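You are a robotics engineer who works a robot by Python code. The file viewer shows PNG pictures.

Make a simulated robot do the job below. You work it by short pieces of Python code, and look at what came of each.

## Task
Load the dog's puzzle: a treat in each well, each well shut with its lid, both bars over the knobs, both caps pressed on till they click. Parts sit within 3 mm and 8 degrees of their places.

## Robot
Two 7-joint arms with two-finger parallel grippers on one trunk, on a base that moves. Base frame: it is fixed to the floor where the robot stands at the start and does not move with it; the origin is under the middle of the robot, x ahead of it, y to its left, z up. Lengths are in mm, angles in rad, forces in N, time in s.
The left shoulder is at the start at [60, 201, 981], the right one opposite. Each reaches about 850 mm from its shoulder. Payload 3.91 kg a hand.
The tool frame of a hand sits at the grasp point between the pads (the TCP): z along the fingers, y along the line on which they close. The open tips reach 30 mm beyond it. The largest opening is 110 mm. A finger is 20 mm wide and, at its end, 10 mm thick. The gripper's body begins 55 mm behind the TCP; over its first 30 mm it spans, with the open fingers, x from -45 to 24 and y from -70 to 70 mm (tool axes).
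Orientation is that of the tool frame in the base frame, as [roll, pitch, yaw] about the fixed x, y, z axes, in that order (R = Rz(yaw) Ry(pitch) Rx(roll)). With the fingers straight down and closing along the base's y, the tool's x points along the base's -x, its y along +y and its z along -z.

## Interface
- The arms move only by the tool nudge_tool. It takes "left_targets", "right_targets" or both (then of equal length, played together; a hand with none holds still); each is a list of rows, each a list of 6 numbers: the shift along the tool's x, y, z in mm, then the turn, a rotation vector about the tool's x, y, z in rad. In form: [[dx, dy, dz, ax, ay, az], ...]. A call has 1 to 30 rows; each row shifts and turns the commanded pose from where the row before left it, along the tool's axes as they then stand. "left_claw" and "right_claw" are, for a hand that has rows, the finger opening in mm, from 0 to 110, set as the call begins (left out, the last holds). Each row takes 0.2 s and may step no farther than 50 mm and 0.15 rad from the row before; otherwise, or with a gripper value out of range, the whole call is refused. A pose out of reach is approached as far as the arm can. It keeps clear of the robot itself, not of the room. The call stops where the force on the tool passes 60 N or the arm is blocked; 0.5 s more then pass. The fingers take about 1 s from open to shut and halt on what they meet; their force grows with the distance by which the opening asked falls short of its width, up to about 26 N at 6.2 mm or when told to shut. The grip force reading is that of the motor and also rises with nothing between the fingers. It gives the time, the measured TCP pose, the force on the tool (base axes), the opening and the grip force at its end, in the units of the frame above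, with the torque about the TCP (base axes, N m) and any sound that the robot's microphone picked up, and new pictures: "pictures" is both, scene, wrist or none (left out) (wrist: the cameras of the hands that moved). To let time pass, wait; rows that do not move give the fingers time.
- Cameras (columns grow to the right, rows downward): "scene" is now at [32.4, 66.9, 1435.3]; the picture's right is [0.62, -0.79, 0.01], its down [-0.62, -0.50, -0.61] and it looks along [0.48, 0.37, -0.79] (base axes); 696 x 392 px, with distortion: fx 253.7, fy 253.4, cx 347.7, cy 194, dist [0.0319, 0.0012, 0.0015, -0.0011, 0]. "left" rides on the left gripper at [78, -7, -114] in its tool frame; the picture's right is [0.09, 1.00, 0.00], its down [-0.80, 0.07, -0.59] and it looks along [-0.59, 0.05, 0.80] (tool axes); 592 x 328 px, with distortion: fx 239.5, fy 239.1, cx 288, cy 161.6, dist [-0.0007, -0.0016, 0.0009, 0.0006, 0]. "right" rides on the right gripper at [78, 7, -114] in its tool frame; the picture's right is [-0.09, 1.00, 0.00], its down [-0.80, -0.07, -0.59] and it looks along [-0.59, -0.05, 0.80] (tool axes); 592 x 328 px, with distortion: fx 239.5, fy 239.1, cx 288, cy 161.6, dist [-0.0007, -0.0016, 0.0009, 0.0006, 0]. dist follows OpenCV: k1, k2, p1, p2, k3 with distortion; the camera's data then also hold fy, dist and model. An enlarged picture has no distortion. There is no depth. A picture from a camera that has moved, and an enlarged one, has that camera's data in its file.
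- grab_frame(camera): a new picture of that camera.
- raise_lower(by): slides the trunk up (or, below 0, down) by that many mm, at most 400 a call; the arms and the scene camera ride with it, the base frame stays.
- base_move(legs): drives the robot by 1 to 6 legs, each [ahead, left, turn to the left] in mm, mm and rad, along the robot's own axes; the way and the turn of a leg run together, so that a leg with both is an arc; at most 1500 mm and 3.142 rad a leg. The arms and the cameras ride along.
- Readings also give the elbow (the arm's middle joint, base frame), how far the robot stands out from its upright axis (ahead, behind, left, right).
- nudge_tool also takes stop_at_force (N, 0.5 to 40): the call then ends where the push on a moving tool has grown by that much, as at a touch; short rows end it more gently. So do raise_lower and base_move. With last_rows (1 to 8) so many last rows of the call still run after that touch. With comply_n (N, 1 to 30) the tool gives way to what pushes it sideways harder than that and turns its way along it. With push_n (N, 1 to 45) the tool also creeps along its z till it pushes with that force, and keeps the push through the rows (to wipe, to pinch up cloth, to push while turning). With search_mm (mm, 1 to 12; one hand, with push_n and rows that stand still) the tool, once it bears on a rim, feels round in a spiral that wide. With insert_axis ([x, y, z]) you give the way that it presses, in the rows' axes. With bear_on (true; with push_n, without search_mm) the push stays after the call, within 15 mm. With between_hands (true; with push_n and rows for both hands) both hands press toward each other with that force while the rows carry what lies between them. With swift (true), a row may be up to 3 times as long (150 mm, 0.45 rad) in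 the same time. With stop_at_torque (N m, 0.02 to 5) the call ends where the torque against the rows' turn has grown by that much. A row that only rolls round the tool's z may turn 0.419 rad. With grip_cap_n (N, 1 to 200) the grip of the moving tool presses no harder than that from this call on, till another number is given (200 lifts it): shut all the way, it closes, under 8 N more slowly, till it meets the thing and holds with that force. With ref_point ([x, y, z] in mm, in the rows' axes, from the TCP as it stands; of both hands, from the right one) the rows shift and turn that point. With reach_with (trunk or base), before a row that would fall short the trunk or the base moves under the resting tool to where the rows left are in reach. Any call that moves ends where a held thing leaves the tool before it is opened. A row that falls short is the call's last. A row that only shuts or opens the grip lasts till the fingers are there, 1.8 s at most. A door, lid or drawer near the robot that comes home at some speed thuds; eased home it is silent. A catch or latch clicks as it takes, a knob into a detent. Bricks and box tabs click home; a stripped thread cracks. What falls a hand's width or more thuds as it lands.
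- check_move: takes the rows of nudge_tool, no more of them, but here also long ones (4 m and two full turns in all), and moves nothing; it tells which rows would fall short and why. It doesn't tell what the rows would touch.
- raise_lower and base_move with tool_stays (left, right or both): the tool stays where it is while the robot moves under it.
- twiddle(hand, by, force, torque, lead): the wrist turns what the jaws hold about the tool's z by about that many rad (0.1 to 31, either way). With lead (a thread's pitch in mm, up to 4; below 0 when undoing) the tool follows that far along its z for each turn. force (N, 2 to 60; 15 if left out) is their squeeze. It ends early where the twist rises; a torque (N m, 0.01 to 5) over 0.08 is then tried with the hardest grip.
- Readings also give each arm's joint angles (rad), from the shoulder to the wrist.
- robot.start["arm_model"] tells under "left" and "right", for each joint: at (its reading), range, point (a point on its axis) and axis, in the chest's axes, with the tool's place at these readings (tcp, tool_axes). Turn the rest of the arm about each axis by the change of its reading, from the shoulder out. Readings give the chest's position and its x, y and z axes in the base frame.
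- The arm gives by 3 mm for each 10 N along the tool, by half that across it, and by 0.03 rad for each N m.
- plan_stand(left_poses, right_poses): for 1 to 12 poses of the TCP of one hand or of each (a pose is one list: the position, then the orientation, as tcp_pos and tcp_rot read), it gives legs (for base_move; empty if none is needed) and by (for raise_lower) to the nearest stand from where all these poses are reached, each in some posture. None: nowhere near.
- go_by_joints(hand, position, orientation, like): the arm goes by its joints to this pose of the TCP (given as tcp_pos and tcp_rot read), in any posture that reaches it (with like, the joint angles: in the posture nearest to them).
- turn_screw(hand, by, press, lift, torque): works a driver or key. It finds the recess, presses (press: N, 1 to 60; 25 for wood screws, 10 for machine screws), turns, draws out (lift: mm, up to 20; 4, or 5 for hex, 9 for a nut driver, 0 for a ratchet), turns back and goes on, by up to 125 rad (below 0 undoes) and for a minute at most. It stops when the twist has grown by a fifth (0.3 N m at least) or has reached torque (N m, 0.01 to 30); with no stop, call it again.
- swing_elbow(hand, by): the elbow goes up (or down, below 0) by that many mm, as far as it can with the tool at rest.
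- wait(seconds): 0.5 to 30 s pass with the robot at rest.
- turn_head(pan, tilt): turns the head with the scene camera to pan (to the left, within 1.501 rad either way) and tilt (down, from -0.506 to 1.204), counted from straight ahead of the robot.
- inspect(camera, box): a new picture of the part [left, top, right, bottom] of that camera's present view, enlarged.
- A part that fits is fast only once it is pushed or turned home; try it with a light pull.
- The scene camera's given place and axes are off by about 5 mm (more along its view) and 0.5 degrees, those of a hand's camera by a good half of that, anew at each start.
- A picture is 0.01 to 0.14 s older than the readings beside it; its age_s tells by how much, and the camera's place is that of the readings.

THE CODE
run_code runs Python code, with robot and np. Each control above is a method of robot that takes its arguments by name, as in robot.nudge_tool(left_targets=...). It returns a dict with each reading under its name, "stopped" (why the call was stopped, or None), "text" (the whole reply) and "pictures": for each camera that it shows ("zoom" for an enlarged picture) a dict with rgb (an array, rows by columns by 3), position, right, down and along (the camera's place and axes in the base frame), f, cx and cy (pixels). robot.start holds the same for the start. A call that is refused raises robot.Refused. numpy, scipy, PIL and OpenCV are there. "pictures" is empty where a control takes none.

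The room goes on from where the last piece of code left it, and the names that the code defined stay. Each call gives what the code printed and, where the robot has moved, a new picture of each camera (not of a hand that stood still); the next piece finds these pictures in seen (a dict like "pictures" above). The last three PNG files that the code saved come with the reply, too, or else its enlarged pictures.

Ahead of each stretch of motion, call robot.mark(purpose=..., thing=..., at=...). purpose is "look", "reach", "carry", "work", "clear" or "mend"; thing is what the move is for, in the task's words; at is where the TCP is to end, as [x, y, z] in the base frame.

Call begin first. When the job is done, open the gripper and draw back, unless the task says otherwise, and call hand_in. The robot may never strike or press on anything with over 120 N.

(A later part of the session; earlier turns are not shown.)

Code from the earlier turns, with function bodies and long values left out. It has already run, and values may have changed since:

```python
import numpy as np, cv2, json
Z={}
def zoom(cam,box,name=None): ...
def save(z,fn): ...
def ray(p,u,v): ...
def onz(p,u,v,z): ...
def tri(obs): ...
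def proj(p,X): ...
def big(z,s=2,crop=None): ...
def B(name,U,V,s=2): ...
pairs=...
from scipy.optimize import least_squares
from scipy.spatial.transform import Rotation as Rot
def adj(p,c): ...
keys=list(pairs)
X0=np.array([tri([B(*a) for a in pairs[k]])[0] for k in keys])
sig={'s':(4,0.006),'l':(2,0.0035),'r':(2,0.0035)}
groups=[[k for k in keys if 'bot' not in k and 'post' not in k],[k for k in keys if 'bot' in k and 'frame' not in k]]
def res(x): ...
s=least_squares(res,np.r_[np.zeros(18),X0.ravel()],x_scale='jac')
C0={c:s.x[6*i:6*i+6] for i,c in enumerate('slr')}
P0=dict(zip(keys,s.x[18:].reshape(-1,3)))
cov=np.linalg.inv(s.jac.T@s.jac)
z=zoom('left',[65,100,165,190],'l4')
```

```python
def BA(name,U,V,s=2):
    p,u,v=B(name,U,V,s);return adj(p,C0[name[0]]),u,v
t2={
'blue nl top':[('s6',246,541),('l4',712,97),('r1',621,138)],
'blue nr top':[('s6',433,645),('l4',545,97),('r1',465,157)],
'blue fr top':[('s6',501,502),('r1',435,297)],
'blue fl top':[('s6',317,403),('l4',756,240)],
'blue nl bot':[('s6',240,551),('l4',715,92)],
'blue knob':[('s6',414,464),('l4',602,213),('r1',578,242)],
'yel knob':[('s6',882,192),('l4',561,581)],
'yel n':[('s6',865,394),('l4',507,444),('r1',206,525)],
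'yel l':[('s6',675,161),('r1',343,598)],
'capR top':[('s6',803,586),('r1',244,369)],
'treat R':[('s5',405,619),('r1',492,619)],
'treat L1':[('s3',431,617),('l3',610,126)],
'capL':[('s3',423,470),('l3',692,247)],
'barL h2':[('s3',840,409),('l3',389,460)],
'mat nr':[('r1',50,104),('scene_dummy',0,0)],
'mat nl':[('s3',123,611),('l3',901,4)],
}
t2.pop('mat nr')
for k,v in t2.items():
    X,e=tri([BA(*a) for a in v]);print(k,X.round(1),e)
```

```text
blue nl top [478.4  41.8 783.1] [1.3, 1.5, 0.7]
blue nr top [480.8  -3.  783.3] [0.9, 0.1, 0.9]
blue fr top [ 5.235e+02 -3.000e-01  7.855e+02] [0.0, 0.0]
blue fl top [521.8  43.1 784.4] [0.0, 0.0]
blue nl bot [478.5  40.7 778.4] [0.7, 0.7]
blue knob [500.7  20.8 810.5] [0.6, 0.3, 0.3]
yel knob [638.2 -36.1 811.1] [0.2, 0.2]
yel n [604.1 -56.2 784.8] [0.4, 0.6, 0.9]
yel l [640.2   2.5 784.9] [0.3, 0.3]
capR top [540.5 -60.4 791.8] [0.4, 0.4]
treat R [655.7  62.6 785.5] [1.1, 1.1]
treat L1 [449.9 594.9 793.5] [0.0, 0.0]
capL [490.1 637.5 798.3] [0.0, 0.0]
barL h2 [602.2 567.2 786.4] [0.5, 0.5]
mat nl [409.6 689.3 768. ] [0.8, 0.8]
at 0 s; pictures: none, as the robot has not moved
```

```python
def oz(name,U,V,z): return onz(*BA(name,U,V),z).round(1)
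items={
'T1':('s3',431,617,786),'T2':('s3',554,349,786),'T3':('s3',870,168,786),'T4':('s4',1092,588,786),'T5':('s5',976,323,786),'T6':('s5',405,619,786),
'capL':('s3',423,470,792),'capR':('s6',803,586,792),
'redL knob':('s3',682,186,811),'grnL knob':('s4',247,163,811),'yelF knob':('s4',855,316,811),'grnF knob':('s4',1222,423,811),'bluF knob':('s5',646,167,811),'redR knob':('s5',927,458,811),'yelR knob':('s6',882,192,811),'bluR knob':('s6',414,464,811),
'barL h1':('s3',653,543,782),'barL h2':('s3',840,409,782),'barL h5':('s3',1212,144,782),
'barL c1':('s3',559,560,782),'barL c2':('s3',631,610,782),'barL c3':('s3',1292,131,782),'barL c4':('s3',1223,94,782),
'barF h1':('s4',390,410,782),'barF h2':('s4',647,524,782),'barF h3':('s4',817,598,782),'barF h4':('s4',992,676,782),'barF h4b':('s5',127,299,782),'barF h5':('s5',423,430,782),
'barF c1':('s4',291,409,782),'barF c2':('s4',341,349,782),'barF c3':('s5',533,433,782),'barF c4':('s5',497,510,782),'barF c4 bot':('s5',482,535,772),'barF c1 bot':('s4',286,437,772),
'mat nl':('s3',123,611,772),'mat fr':('s5',1291,443,772),'mat left edge':('s3',742,119,772),'mat far edge':('s3',1075,14,772),
}
for k,v in items.items():print(k,oz(*v))
print(oz('s3',391,635,779),oz('s3',473,635,779))
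print(oz('s3',380,495,785),oz('s3',468,495,785))
print(oz('s3',660,215,798),oz('s3',709,215,798))
print(oz('s1',455,155,812),oz('s1',598,160,812))
print(oz('s1',249,361,812),oz('s1',357,418,812),oz('s1',434,339,812),oz('s1',326,284,812))
```

```text
T1 [454.6 601.1 786. ]
T2 [566.  656.8 786. ]
T3 [702.3 639.1 786. ]
T4 [762.8 159.3 786. ]
T5 [854.1 -19.9 786. ]
T6 [656.8  62.9 786. ]
capL [494.6 643.1 792. ]
capR [540.8 -60.2 792. ]
redL knob [630.6 657.9 811. ]
grnL knob [739.1 432.9 811. ]
yelF knob [794.1 256.6 811. ]
grnF knob [819.4 154.3 811. ]
bluF knob [824.   72.7 811. ]
redR knob [766.8 -21.2 811. ]
yelR knob [638.5 -36.2 811. ]
bluR knob [501.2  20.9 811. ]
barL h1 [522.5 574.8 782. ]
barL h2 [605.4 570.5 782. ]
barL h5 [791.7 560.3 782. ]
barL c1 [499.1 591.8 782. ]
barL c2 [497.  560.4 782. ]
barL c3 [815.3 543.2 782. ]
barL c4 [817.3 574.2 782. ]
barF h1 [703.2 354.  782. ]
barF h2 [709.5 271.1 782. ]
barF h3 [714.  219.1 782. ]
barF h4 [717.9 167.2 782. ]
barF h4b [718.1 167.2 782. ]
barF h5 [724.5  84.2 782. ]
barF c1 [684.9 377.1 782. ]
barF c2 [716.6 379.7 782. ]
barF c3 [742.3  60.7 782. ]
barF c4 [710.4  58.1 782. ]
barF c4 bot [709.9  57.9 772. ]
barF c1 bot [683.6 376.4 772. ]
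mat nl [406.9 686.3 772. ]
mat fr [ 881.3 -103.   772. ]
mat left edge [709.4 704.2 772. ]
mat far edge [834.1 652.3 772. ]
[446.3 610.7 779. ] [461.6 591.8 779. ]
[483.2 651.5 785. ] [500.2 630.7 785. ]
[627.1 665.5 798. ] [637.2 653.1 798. ]
[581.1 439.1 812. ] [604.9 406.7 812. ]
[483.6 434.1 812. ] [485.7 399.3 812. ] [521.  400.8 812. ] [518.8 435.9 812. ]
at 0 s; pictures: none, as the robot has not moved
```

```python
S0=adj(robot.start['pictures']['scene'],C0['s'])
for n,(u,v,zz) in {'table nr corner':(521,306,768),'table fr':(560,150,768),'table edge L':(262,158,768),'leg L foot':(293,244,0),'leg R foot':(428,343,0),'bed near':(385,295,60),'bed near2':(372,270,60),'bed near3':(410,315,30),'bed3':(440,325,30),'base front':(380,328,250),'base f2':(420,360,250),'base f3':(445,385,250),'base l':(350,310,250),'base l2':(235,380,250)}.items():
    print(n,onz(S0,u,v,zz).round(0))
dn=[np.pi,0,np.pi]
L=[[455,601,805],[566,657,805],[702,639,805],[800,660,805],[739,433,820],[794,257,820],[502,417,850],[610,154,850],[518,148,850]]
R=[[763,159,805],[854,-20,805],[657,63,805],[541,-60,805],[819,154,820],[824,73,820],[501,21,820],[502,417,850],[593,423,850]]
for l,r_ in[(L,R),(L[:7],R[:7])]:
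    print(robot.plan_stand(left_poses=[p+dn for p in l],right_poses=[p+dn for p in r_])['text'])
z=zoom('scene',[200,200,560,392]);save(big(z),'a.png')
```

```text
table nr corner [ 443. -170.  768.]
table fr [1125. -120.  768.]
table edge L [380. 727. 768.]
leg L foot [402. 757.   0.]
leg R foot [ 446. -139.    0.]
bed near [483. 144.  60.]
bed near2 [550. 273.  60.]
bed near3 [491.  -7.  30.]
bed3 [ 545. -146.   30.]
base front [298.  77. 250.]
base f2 [ 304. -105.  250.]
base f3 [ 294. -213.  250.]
base l [274. 217. 250.]
base l2 [-174.  404.  250.]
legs: None
by: None
legs: None
by: None
at 0 s; pictures: scene, a.png
```

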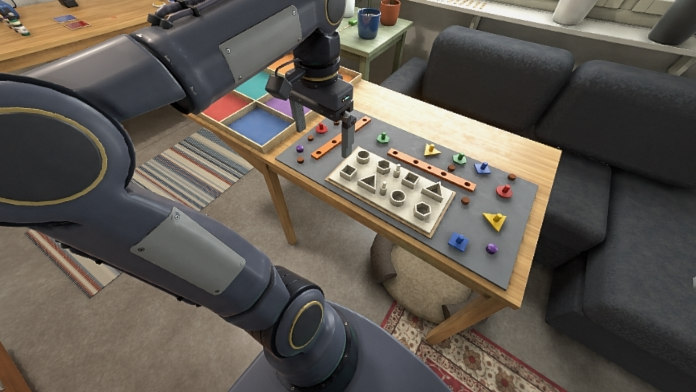

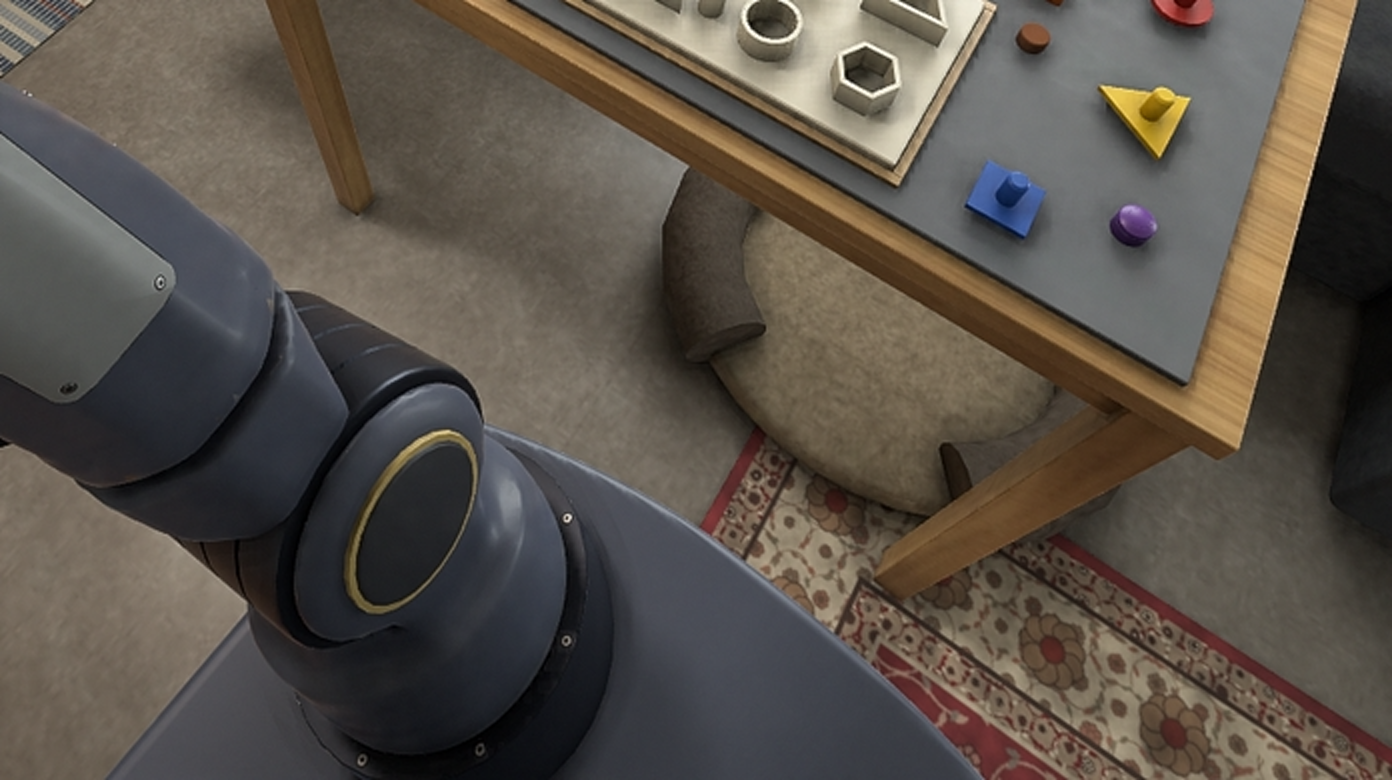

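```python
AM=robot.start['arm_model']
def fk(side,q,full=False):
    m=AM[side];R=np.eye(3);t=np.zeros(3);pts=[];ax=[]
    for i in range(7):
        a=np.array(m['axis'][i]);p=np.array(m['point'][i])
        pts.append(R@p+t);ax.append(R@a)
        Ri=Rot.from_rotvec(a/np.linalg.norm(a)*(q[i]-m['at'][i])).as_matrix()
        t=R@(p-Ri@p)+t;R=R@Ri
    P=R@np.array(m['tcp'])+t;O=R@np.array(m['tool_axes']).T
    return (P,O,np.array(pts),np.array(ax)) if full else (P,O)
st=robot.start
CA=np.array(st['chest axes']).T;CP=np.array(st['chest position'])
for sd in('left','right'):
    P,O,pts,ax=fk(sd,st[sd+'_joint angles'],True)
    print(sd,CA@P+CP,st[sd+'_tcp_pos']);print((CA@O).round(3));print(((CA@pts.T).T+CP).round(0))
    print(np.linalg.norm(pts[3]-pts[1]),np.linalg.norm(pts[5]-pts[3]))
print(onz(S0,380,328,830),onz(S0,420,360,830),onz(S0,445,385,830))
for nm,l,r_ in [('L',L,None),('R',None,R),('R7',None,R[:7]),('T5',None,[R[1]]),('Lnear',[L[0],L[6]],None),('Lfar',[L[3]],None)]:
    kw={}
    if l:kw['left_poses']=[p+dn for p in l]
    if r_:kw['right_poses']=[p+dn for p in r_]
    print(nm,robot.plan_stand(**kw)['text'])
```

```text
left [ 319.96149473  332.85317964 1118.9883761 ] [322.3, 346.4, 1115.7]
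[[-1.    -0.002  0.001]
 [-0.002  1.     0.014]
 [-0.001  0.014 -1.   ]]
[[  60.  147.  829.]
 [  60.  202.  981.]
 [  45.  235. 1075.]
 [  10.  312. 1296.]
 [ 109.  318. 1305.]
 [ 320.  330. 1324.]
 [ 320.  331. 1254.]]
337.9648650400072 312.01040046735005
right [ 432.34720351 -309.56559069 1095.27111504] [433.2, -296.1, 1100.3]
[[-1.     0.002  0.   ]
 [ 0.002  1.     0.011]
 [-0.     0.011 -1.   ]]
[[  60. -146.  829.]
 [  60. -201.  980.]
 [  78. -233. 1075.]
 [ 120. -307. 1296.]
 [ 220. -309. 1297.]
 [ 432. -312. 1300.]
 [ 432. -311. 1230.]]
338.0511499757832 311.9770023558625
[170.03844519  71.19338567 830.        ] [173.17533471 -21.76196421 830.        ] [168.20099995 -76.61738145 830.        ]
L legs: [[150.0, 300.0, 0.0], [0.0, 0.0, -0.524]]
by: 100.0
R legs: [[150.0, 150.0, 0.0], [0.0, 0.0, 0.524]]
by: 100.0
R7 legs: [[150.0, 150.0, 0.0], [0.0, 0.0, 0.524]]
by: 100.0
T5 legs: [[150.0, 0.0, 0.0], [0.0, 0.0, 1.047]]
by: 100.0
Lnear legs: [[0.0, 75.0, 0.0]]
by: 0.0
Lfar legs: [[225.0, 375.0, 0.0]]
by: 100.0
at 0 s; pictures: scene
```

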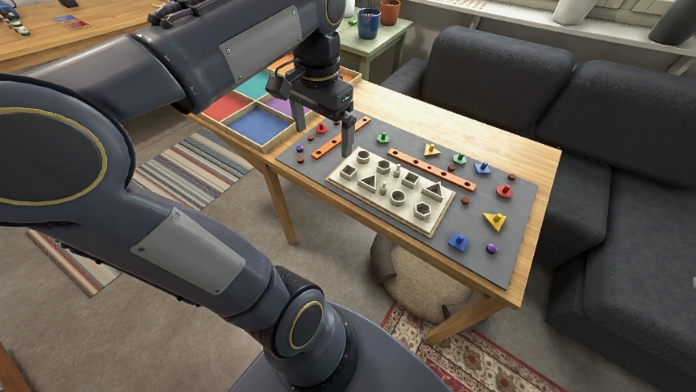

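```python
def Rof(rpy): return Rot.from_euler('xyz',rpy).as_matrix()
def Rdown(yaw=0,lean=0):
    # fingers down, closing along y, turned by yaw about base z; lean>0 points the fingers outward (+x)
    return Rot.from_euler('z',yaw).as_matrix()@Rot.from_euler('y',-lean).as_matrix()@np.diag([-1.,1,-1])
def rel(P0_,R0,P1,R1):
    return list(R0.T@(np.array(P1,float)-P0_))+list(Rot.from_matrix(R0.T@R1).as_rotvec())
def chk(side,poses,cur=None):
    cur=cur or st
    P=np.array(cur[side+'_tcp_pos']);R=Rof(cur[side+'_tcp_rot']);rows=[]
    for p,r in poses:
        rows.append([float(a) for a in rel(P,R,p,r)]);P=np.array(p,float);R=r
    return robot.check_move(**{side+'_targets':rows})
def torob(p,b):
    R=Rot.from_euler('z',-b[2]).as_matrix();return R@(np.array(p,float)-[b[0],b[1],0])
for bx in(140,160,180):
    b=(bx,270,0.06)
    for nm,sd,p in[('T5','right',[854,-20,805]),('T5up','right',[854,-20,870]),('bluF','right',[824,73,820]),('farL','left',[800,660,805]),('T1','left',[455,601,805])]:
        print(bx,nm,chk(sd,[(torob(p,b),Rdown())])['text'])
```

```text
140 T5 every row is in reach
140 T5up right hand would fall short: row 1 (row 1: joint 4 at its end (1 is at the shoulder); short by 5.0 mm and 0.0 rad; the last pose is in reach with the trunk moved by 50.0 mm; with reach_with the robot looks for a place from which the rows are in reach)
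140 bluF every row is in reach
140 farL every row is in reach
140 T1 every row is in reach
160 T5 every row is in reach
160 T5up every row is in reach
160 bluF every row is in reach
160 farL every row is in reach
160 T1 every row is in reach
180 T5 every row is in reach
180 T5up every row is in reach
180 bluF every row is in reach
180 farL every row is in reach
180 T1 every row is in reach
at 0 s; pictures: scene
```

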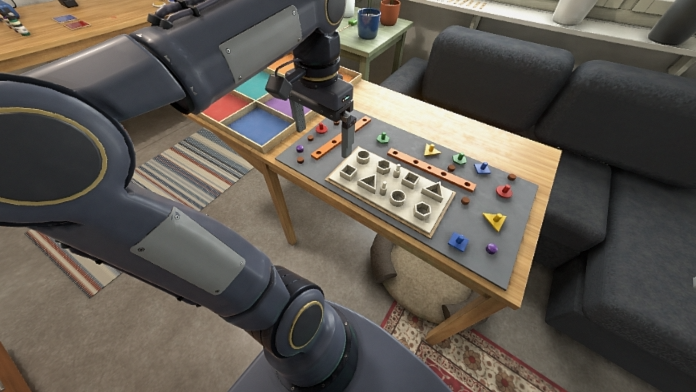

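```python
LP=adj(st['pictures']['left'],C0['l'])
print('bed edge',onz(LP,205,48,30).round(),onz(LP,240,53,100).round(),onz(LP,270,70,60).round())
# mount corrections in each camera's own axes
def camR(p): return np.stack([p['right'],p['down'],p['along']],1)
CL={}
for c,n in(('s','scene'),('l','left'),('r','right')):
    Rc=camR(st['pictures'][n]);CL[n]=np.r_[Rc.T@C0[c][:3],Rc.T@C0[c][3:]]
def fix(p,n,cl=None):
    c=CL[n] if cl is None else cl
    Rc=camR(p);return adj(p,np.r_[Rc@c[:3],Rc@c[3:]])
robot.mark(purpose='reach',thing='treats (stand before the puzzle)',at=[461,640,1116])
r=robot.base_move(legs=[[166,268,0.06]]);print(r['text'])
robot.mark(purpose='look',thing='puzzle',at=[float(a) for a in r['left_tcp_pos']])
r=robot.turn_head(pan=0.0,tilt=1.0);print(r['text']);cur=r
```

```text
bed edge [508. -19.  30.] [500. 153. 100.] [572. 286.  60.]
t: 2.4
left_tcp_pos: [458.2, 632.8, 1115.3]
left_tcp_rot: [3.141, -0.001, -3.085]
left_contact_force: [0.3, -0.1, -0.4]
left_ft_torque: [-0.05, 0.02, 0.04]
left_finger_gap: 109.9
left_grasp_force: 0.0
left_joint angles: [0.117, -0.148, 0.037, 1.606, -0.344, 1.649, -0.113]
left_elbow: [153.5, 580.9, 1294.5]
right_tcp_pos: [607.0, -0.9, 1100.3]
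right_tcp_rot: [-3.139, 0.0, -3.087]
right_contact_force: [0.1, 0.2, 0.2]
right_ft_torque: [-0.02, -0.02, 0.0]
right_finger_gap: 110.1
right_grasp_force: 0.1
right_joint angles: [-0.175, 0.183, -0.138, 1.374, -0.328, 1.599, 0.03]
right_elbow: [295.9, -27.3, 1298.0]
trunk travel left (down, up): [-425.0, 165.0]
robot x, y, heading: [161.1, 270.3, 0.057]
stands out: [479.0, 287.0, 416.0, 366.0]
chest position: [159.8, 270.2, 981.6]
chest axes: [[0.9984, 0.056, -0.0013], [-0.056, 0.9984, -0.0003], [0.0013, 0.0003, 1.0]]
head pan, tilt: [0.667, 0.908]
t: 3.8
left_tcp_pos: [458.0, 632.2, 1116.1]
left_tcp_rot: [3.141, 0.0, -3.087]
left_contact_force: [-0.3, 0.1, 0.2]
left_ft_torque: [0.01, 0.04, 0.0]
left_finger_gap: 109.9
left_grasp_force: 0.2
left_joint angles: [0.117, -0.148, 0.038, 1.606, -0.346, 1.649, -0.112]
left_elbow: [153.5, 580.9, 1294.5]
right_tcp_pos: [606.5, -1.0, 1100.7]
right_tcp_rot: [-3.141, 0.001, -3.087]
right_contact_force: [0.0, 0.3, -0.3]
right_ft_torque: [0.02, 0.01, -0.01]
right_finger_gap: 110.1
right_grasp_force: 0.1
right_joint angles: [-0.175, 0.182, -0.138, 1.374, -0.326, 1.599, 0.031]
right_elbow: [295.9, -27.3, 1298.0]
trunk travel left (down, up): [-425.0, 165.0]
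robot x, y, heading: [161.0, 270.2, 0.057]
stands out: [478.0, 287.0, 416.0, 366.0]
chest position: [159.6, 269.9, 981.6]
chest axes: [[0.9984, 0.0559, -0.0011], [-0.0559, 0.9984, -0.0001], [0.0011, 0.0001, 1.0]]
head pan, tilt: [-0.002, 1.0]
at 4 s; pictures: scene, right, left
```

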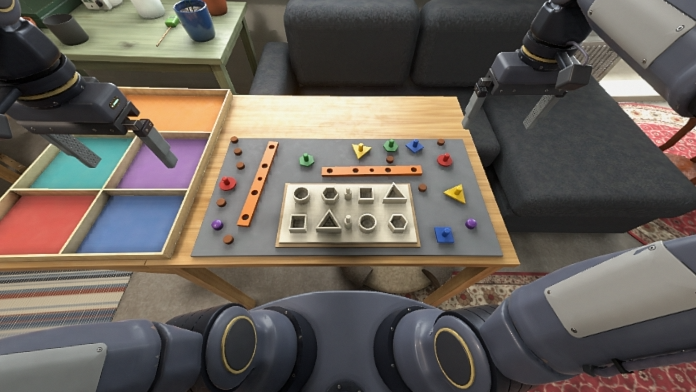

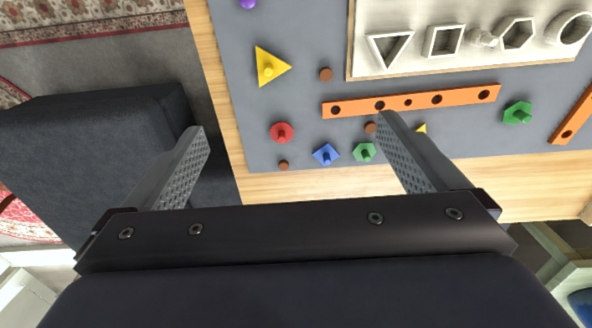

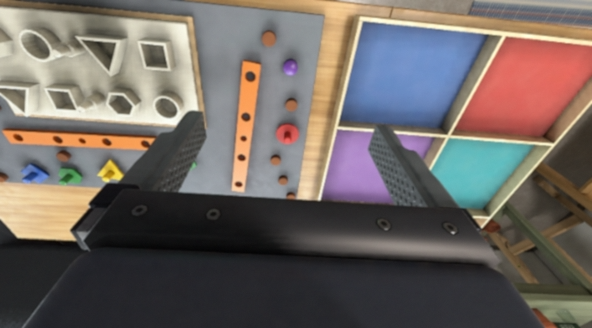

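```python
CAM={}
def zoom(cam,box,name=None):
    r=robot.inspect(camera=cam,box=[int(round(b)) for b in box]); z=r['pictures']['zoom'];z['cam']=cam
    if name: Z[name]=z
    return z
for k in Z: Z[k]['cam']={'s':'scene','l':'left','r':'right'}[k[0]] if k not in('board','leftp','farp','rightp') else 'scene'
z=zoom('scene',[272,180,372,245],'s7');save(big(z),'a.png');print(z['f'])
z=zoom('scene',[328,180,428,245],'s8');save(big(z),'b.png');print(z['f'])
z=zoom('scene',[195,130,311,195],'s9');save(big(z),'c.png');print(z['f'])
zoom('scene',[190,185,306,250],'s10');zoom('scene',[290,130,406,195],'s11');zoom('scene',[370,130,486,195],'s12');zoom('scene',[390,180,506,248],'s13')
zoom('left',[85,20,200,130],'l5');zoom('left',[0,15,110,125],'l6');zoom('left',[215,20,325,110],'l7');zoom('left',[215,110,325,200],'l8');zoom('left',[0,115,150,195],'l9')
zoom('right',[355,0,475,80],'r2');zoom('right',[470,0,592,80],'r3');zoom('right',[230,0,350,90],'r4');zoom('right',[260,100,390,180],'r5');zoom('right',[430,70,592,160],'r6')
```

```text
1522.4
1522.4
1522.4
at 4 s; pictures: a.png, b.png, c.png
```

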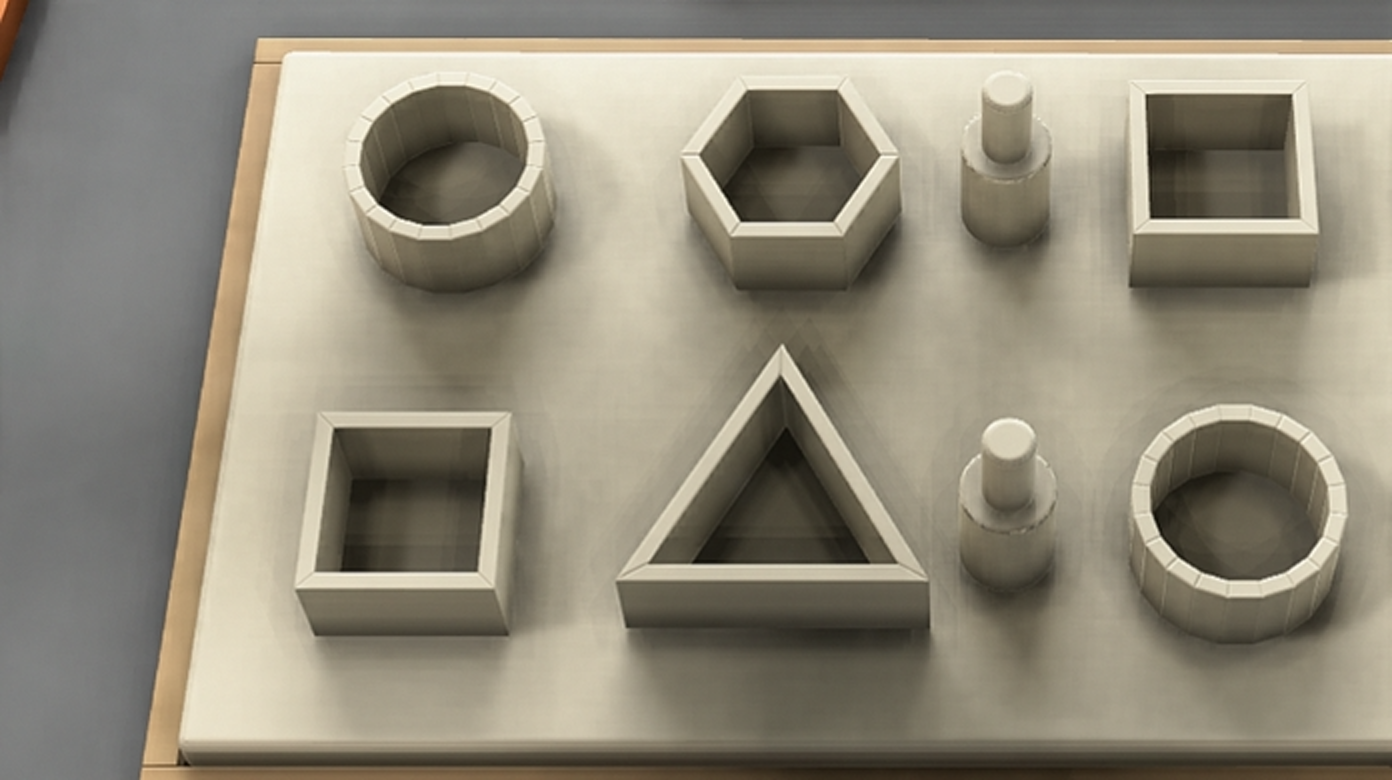

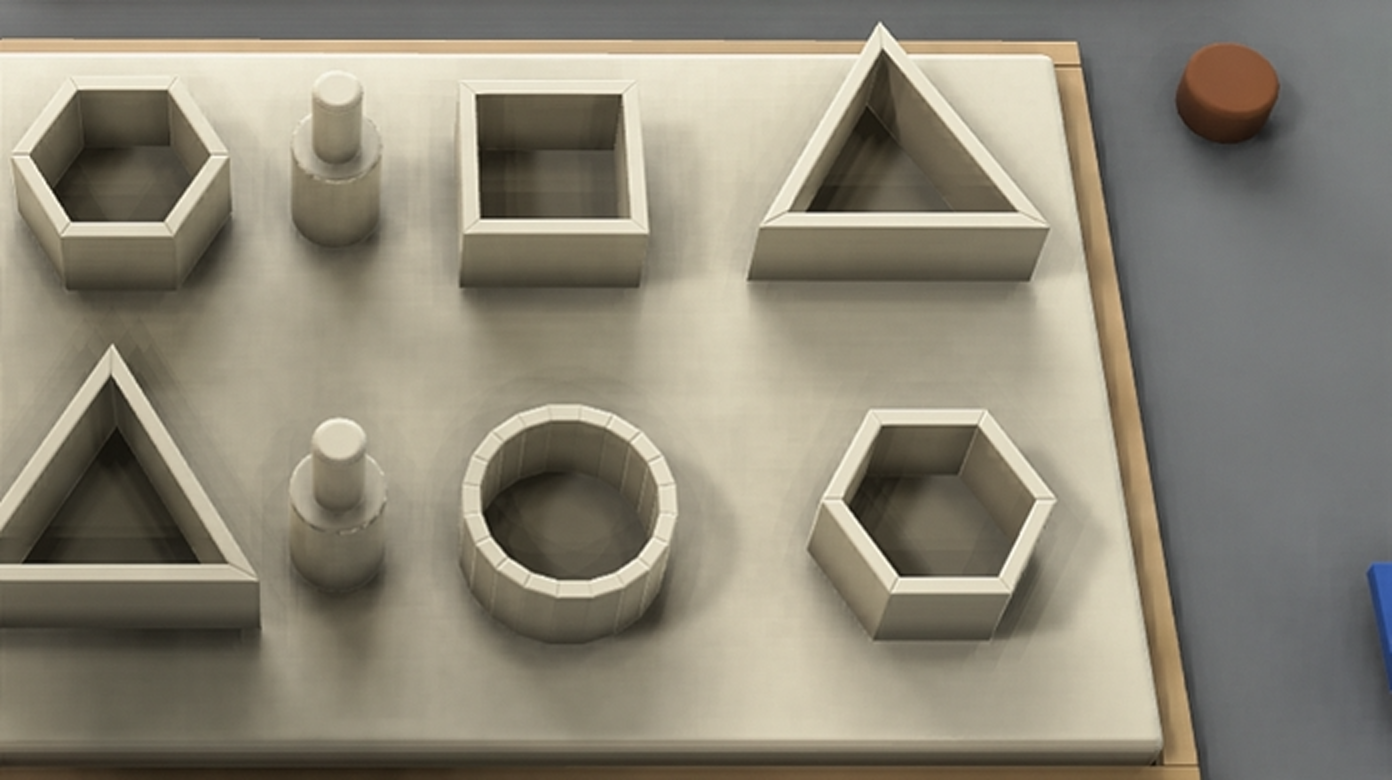

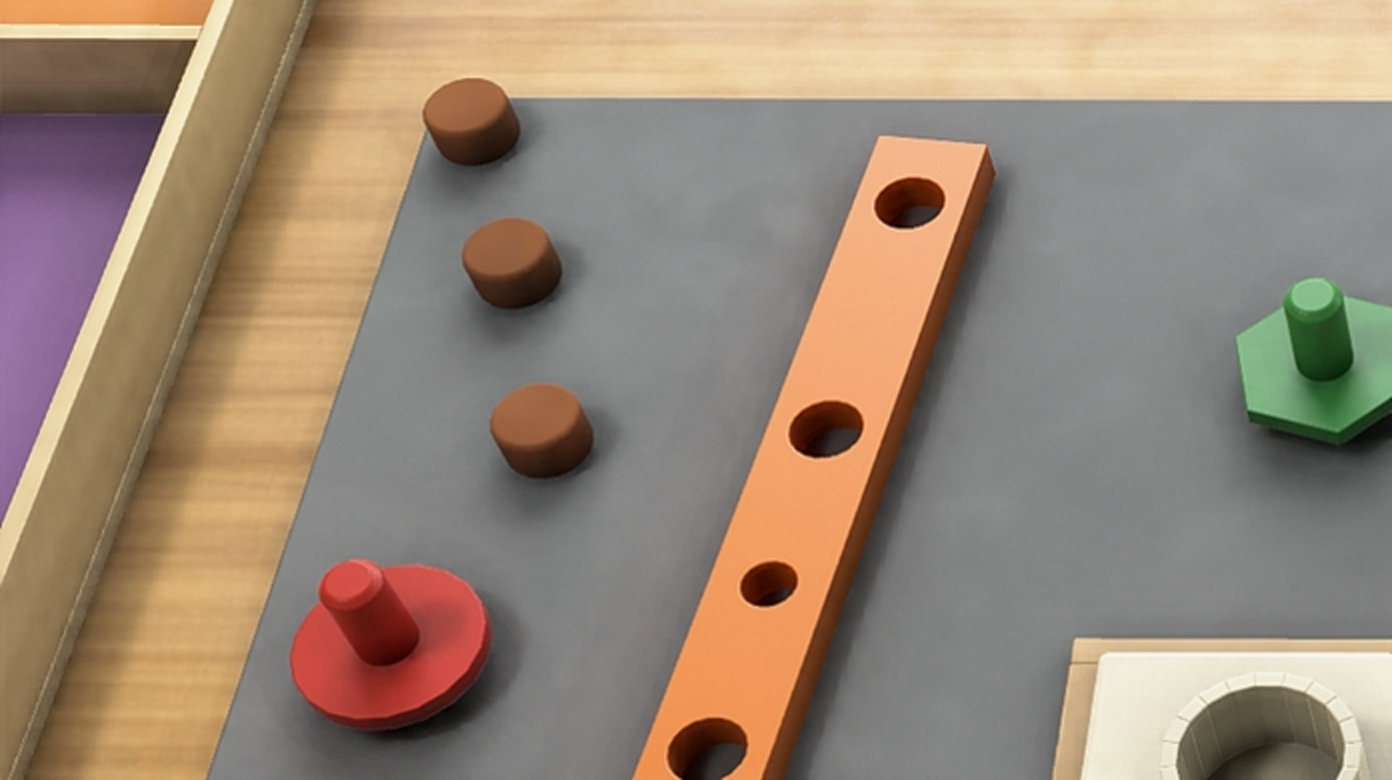

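```python
from scipy.ndimage import map_coordinates, gaussian_filter
NS={'sq':4,'tri':3,'hex':6,'cir':20}
WELLS={'N1':('sq',-1,2),'N2':('tri',-1,1),'N3':('cir',-1,-1),'N4':('hex',-1,-2),'F1':('cir',1,2),'F2':('hex',1,1),'F3':('sq',1,-1),'F4':('tri',1,-2)}
# board: cx,cy,z,yaw,row,b1,b2,ap_sq,ap_tri,ap_hex,ap_cir
BD=np.array([556,286.2,812,0.058,45,52,135,17.7,16,19,20.])
def Rz(a): return np.array([[np.cos(a),-np.sin(a),0],[np.sin(a),np.cos(a),0],[0,0,1]])
def wellc(w,b=None):
    b=BD if b is None else b
    s,r_,c=WELLS[w];return b[:3]+Rz(b[3])@[r_*b[4],np.sign(c)*b[4+abs(c)],0]
def polypts(n,ap,a0,m=5,fr=0.7):
    # edge samples of a regular polygon; a0 = direction of one edge normal
    an=a0+np.arange(n)*2*np.pi/n;h=ap*np.tan(np.pi/n)
    t=np.linspace(-fr,fr,m)*h if m>1 else np.zeros(1)
    N=np.stack([np.cos(an),np.sin(an),0*an],1);T=np.stack([-np.sin(an),np.cos(an),0*an],1)
    P=(N[:,None]*ap+T[:,None]*t[None,:,None]).reshape(-1,3)
    return P,np.repeat(N,len(t),0),np.repeat(T,len(t),0)
def boardpts(b,ws=None):
    o=[[],[],[]]
    for w in (ws or WELLS):
        s=WELLS[w][0];ap=b[7+['sq','tri','hex','cir'].index(s)]
        P,N,T=polypts(NS[s],ap,b[3]+np.pi,{'sq':6,'tri':8,'hex':4,'cir':1}[s])
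        o[0].append(P+wellc(w,b));o[1].append(N);o[2].append(T)
    return [np.vstack(a) for a in o]
def gray(p):
    if '_g' not in p: p['_g']=gaussian_filter(p['rgb'].astype(float).mean(2),0.6)
    return p['_g']
def findedge(p,pf,P,N,T,rng,sign=1,thr=6,img=None):
    # sign=+1: brighter toward +N
    g=gray(p) if img is None else img
    a=proj(pf,P);t=proj(pf,P+0.3*T)-a;t/=np.linalg.norm(t,axis=1)[:,None]
    n=np.stack([-t[:,1],t[:,0]],1);n*=np.sign(((proj(pf,P+0.3*N)-a)*n).sum(1))[:,None]
    ss=np.arange(-rng-1,rng+1.01,0.25);H,W=g.shape
    prof=0
    for k in(-1.5,0,1.5):
        q=a[:,None]+n[:,None]*ss[None,:,None]+t[:,None]*k
        prof=prof+map_coordinates(g,[q[...,1],q[...,0]],order=1,mode='nearest')/3
    d=(prof[:,4:]-prof[:,:-4]);d=d*sign if sign else np.abs(d);sc=ss[2:-2]
    i=d.argmax(1);mx=d.max(1)
    w=np.clip(d-0.6*mx[:,None],0,None)*(np.abs(sc[None]-sc[i][:,None])<2.5)
    off=(w*sc).sum(1)/(w.sum(1)+1e-9)
    ok=(mx>thr)&(i>0)&(i<len(sc)-1)&(a[:,0]>4)&(a[:,0]<W-5)&(a[:,1]>4)&(a[:,1]<H-5)&(((P-pf['position'])@pf['along'])>20)
    return a+n*off[:,None],n,ok
def overlay(p,pf,Ps,s=2,col=(255,0,255),pts=None):
    im=big(p,s).copy()
    for q in proj(pf,Ps):
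        if abs(q).max()<5000: cv2.circle(im,(int((q[0]*s+(s-1)/2)*8),int((q[1]*s+(s-1)/2)*8)),10,col,-1,cv2.LINE_AA,3)
    if pts is not None:
        for q in pts: cv2.circle(im,(int((q[0]*s+(s-1)/2)*8),int((q[1]*s+(s-1)/2)*8)),8,(0,255,255),-1,cv2.LINE_AA,3)
    return im
P,N,T=boardpts(BD)
for n,f in(('s7','a.png'),('l5','b.png'),('r2','c.png')):
    save(overlay(Z[n],fix(Z[n],Z[n]['cam']),P),f)
```

```text
at 4 s; pictures: a.png, b.png, c.png
```

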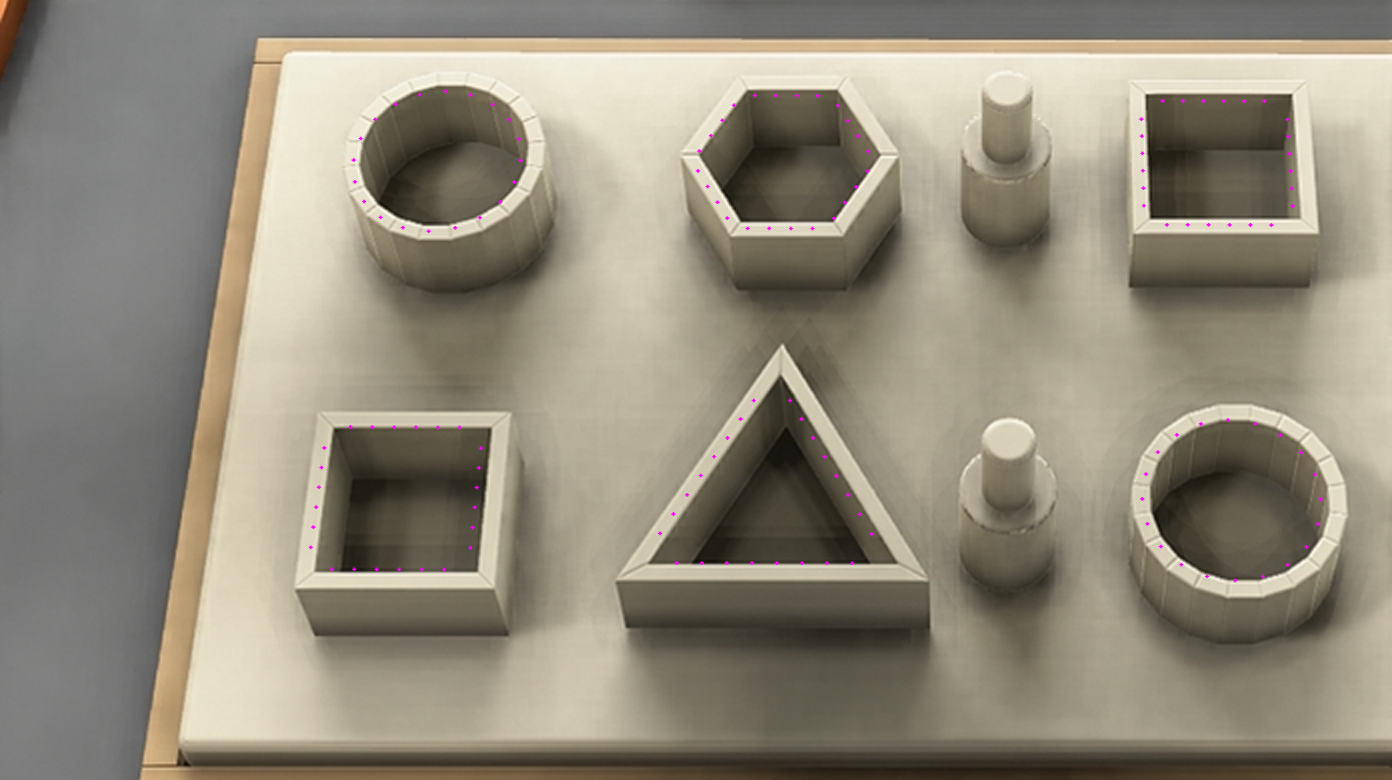

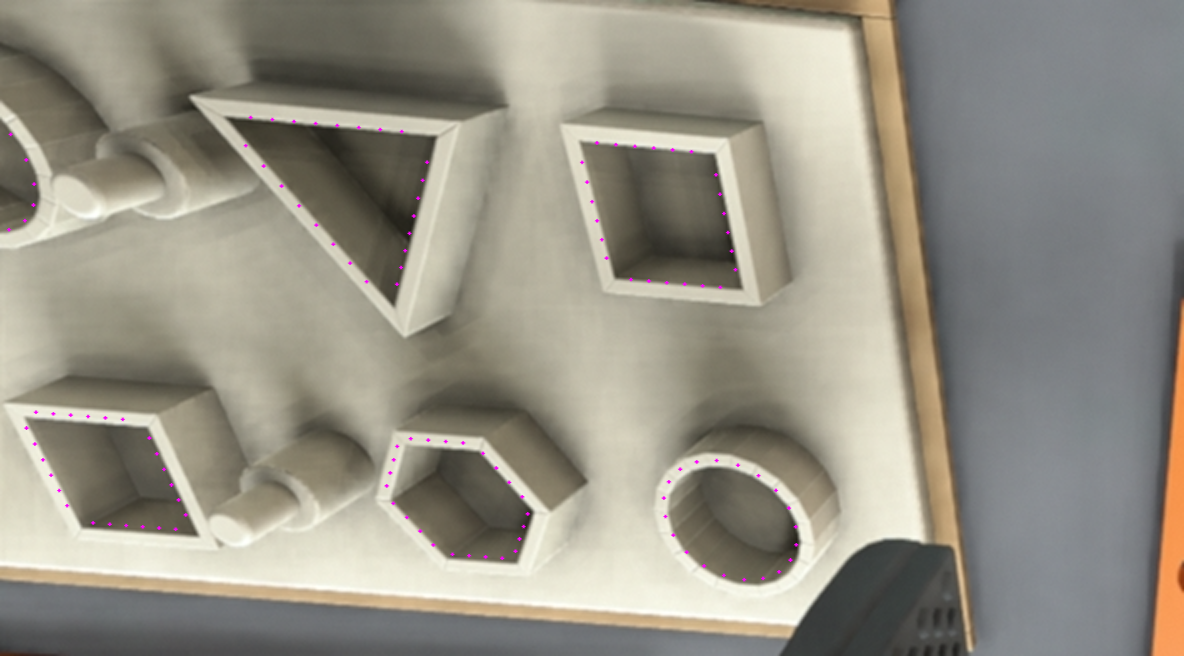

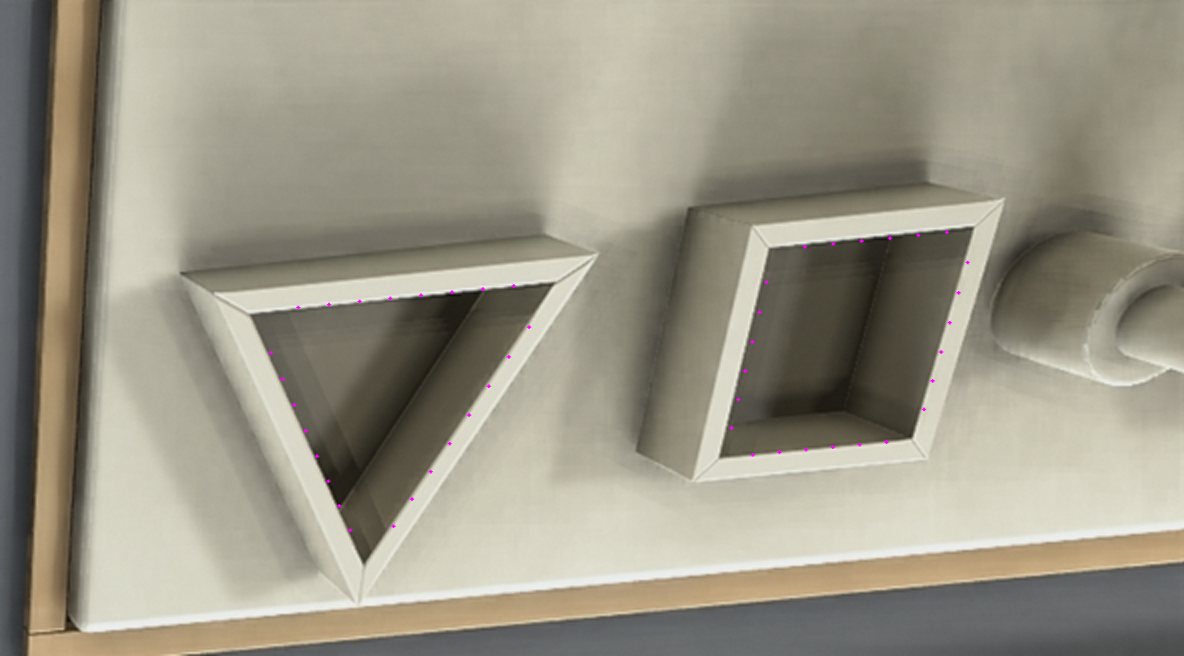

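```python
VIEWS=[('s1','s_0'),('s2','s_0'),('l1','l_0'),('l2','l_0'),('r1','r_0'),('s7','s_1'),('s8','s_1'),('l5','l_1'),('l6','l_1'),('r2','r_1'),('r3','r_1')]
NU={}
CAMS=['scene','left','right']
SIGC={'scene':([4,4,7],0.006),'left':([2,2,3.5],0.0035),'right':([2,2,3.5],0.0035)}
def pfix(n,g=None):
    p=Z[n];return fix(p,p['cam'],CL[p['cam']]+NU.get(g,0))
def bundle(views,iters=(6,4,2.5),verbose=True,extra=None):
    global BD
    gs=sorted(set(g for _,g in views))
    for rng in iters:
        P,N,T=boardpts(BD);obs=[]
        for n,g in views:
            q,nn,ok=findedge(Z[n],pfix(n,g),P,N,T,rng,thr=8)
            obs.append((n,g,q[ok],nn[ok],ok))
        def res(x):
            P=boardpts(x[:11])[0];C={c:x[11+6*i:17+6*i] for i,c in enumerate(CAMS)};U={g:x[29+6*i:35+6*i] for i,g in enumerate(gs)};o=[]
            for n,g,q,nn,ok in obs:
                p=Z[n];e=((proj(fix(p,p['cam'],C[p['cam']]+U[g]),P[ok])-q)*nn).sum(1)/0.6
                o.append(np.sign(e)*np.sqrt(2*np.log1p(e**2/2)))
            for c in CAMS:o+=[C[c][:3]/SIGC[c][0],C[c][3:]/SIGC[c][1]]
            for g in gs:o+=[U[g][:3]/0.3,U[g][3:]/0.0007]
            if extra:o+=extra(x,C,U)
            return np.concatenate(o)
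        x0=np.r_[BD,np.concatenate([CL[c] for c in CAMS]),np.concatenate([NU.get(g,np.zeros(6)) for g in gs])]
        s=least_squares(res,x0,x_scale='jac',max_nfev=25)
        x=s.x;BD=x[:11].copy()
        for i,c in enumerate(CAMS):CL[c]=x[11+6*i:17+6*i].copy()
        for i,g in enumerate(gs):NU[g]=x[29+6*i:35+6*i].copy()
    sd=np.sqrt(np.diag(np.linalg.inv(s.jac.T@s.jac)))
    if verbose:
        np.set_printoptions(suppress=True,linewidth=160)
        print('board',BD.round(4),'\n sd',sd[:11].round(4))
        for i,c in enumerate(CAMS):print(c,CL[c].round(4),'sd',sd[11+6*i:17+6*i].round(4))
        for g in gs:print(g,NU[g].round(4))
        k=0
        for n,g,q,nn,ok in obs:
            print(n,len(q),round(float(np.median(np.abs(s.fun[k:k+len(q)]))*0.6),2),end='; ');k+=len(q)
        print()
bundle(VIEWS)
for w in WELLS:print(w,wellc(w).round(1))
```

```text
board [555.7772 285.6541 811.9114   0.0581  46.008   52.0339 135.0713  17.9271  15.9798  18.9564  19.951 ] 
 sd [1.0898 0.9158 1.9179 0.0012 0.0638 0.0708 0.1777 0.0298 0.0278 0.0319 0.0335]
scene [-0.2792 -0.2258  1.8079  0.0038  0.0075 -0.004 ] sd [1.0016 1.2903 1.8543 0.001  0.0011 0.0011]
left [-0.065  -0.0861 -3.4999  0.0002  0.0042  0.0004] sd [1.0628 1.2425 1.7883 0.0009 0.0009 0.0011]
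right [-1.4715 -1.4113  0.234   0.0031 -0.003   0.0038] sd [0.9197 1.2717 1.825  0.0014 0.0012 0.0011]
l_0 [ 0.0025  0.1282  0.2926 -0.0005  0.0003 -0.    ]
l_1 [-0.0039 -0.1301 -0.3183  0.0005 -0.0002  0.    ]
r_0 [-0.0786 -0.2985 -0.0243  0.0005  0.     -0.001 ]
r_1 [ 0.0455  0.2667  0.026  -0.0004 -0.0001  0.0011]
s_0 [ 0.0871 -0.0394 -0.0059  0.0005  0.0002  0.0001]
s_1 [-0.0887  0.0382  0.0092 -0.0004 -0.0001 -0.0002]
s1 145 0.09; s2 115 0.11; l1 118 0.12; l2 122 0.15; r1 66 0.08; s7 136 0.13; s8 139 0.13; l5 122 0.15; l6 171 0.15; r2 48 0.11; r3 54 0.07; 
N1 [502.  417.8 811.9]
N2 [506.8 334.9 811.9]
N3 [512.9 231.  811.9]
N4 [517.7 148.1 811.9]
F1 [593.9 423.2 811.9]
F2 [598.7 340.3 811.9]
F3 [604.7 236.4 811.9]
F4 [609.6 153.5 811.9]
at 4 s; pictures: none, as the robot has not moved
```

```python
def pose(side,r=None):
    r=r or cur;return np.array(r[side+'_tcp_pos'],float),Rof(r[side+'_tcp_rot'])
def fingerpts(side,r=None):
    r=r or cur;P,R=pose(side,r);g=r[side+'_finger_gap']/2;o=[]
    for s_ in(-1,1):
        for x in np.linspace(-10,10,9):o.append([x,s_*g,30])
        for z in np.linspace(-20,25,10):o+=[[10,s_*g,z],[-10,s_*g,z]]
    return np.array(o)@R.T+P
ims=[]
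for cam,boxes in(('left',[[150,100,240,170],[345,110,435,180]]),('right',[[150,110,240,180],[345,100,435,170]])):
    row=[]
    for b in boxes:
        z=zoom(cam,b);row.append(overlay(z,fix(z,cam),fingerpts(cam),s=1))
    ims.append(np.hstack(row))
save(big(np.vstack(ims),1),'a.png')
z=zoom('scene',[455,60,571,135],'sfr');save(overlay(z,fix(z,'scene',CL['scene']+NU['s_1']),fingerpts('right')),'b.png')
z=zoom('scene',[50,110,190,180],'sfl');save(overlay(z,fix(z,'scene',CL['scene']+NU['s_1']),fingerpts('left')),'c.png')
```

```text
at 4 s; pictures: a.png, b.png, c.png
```

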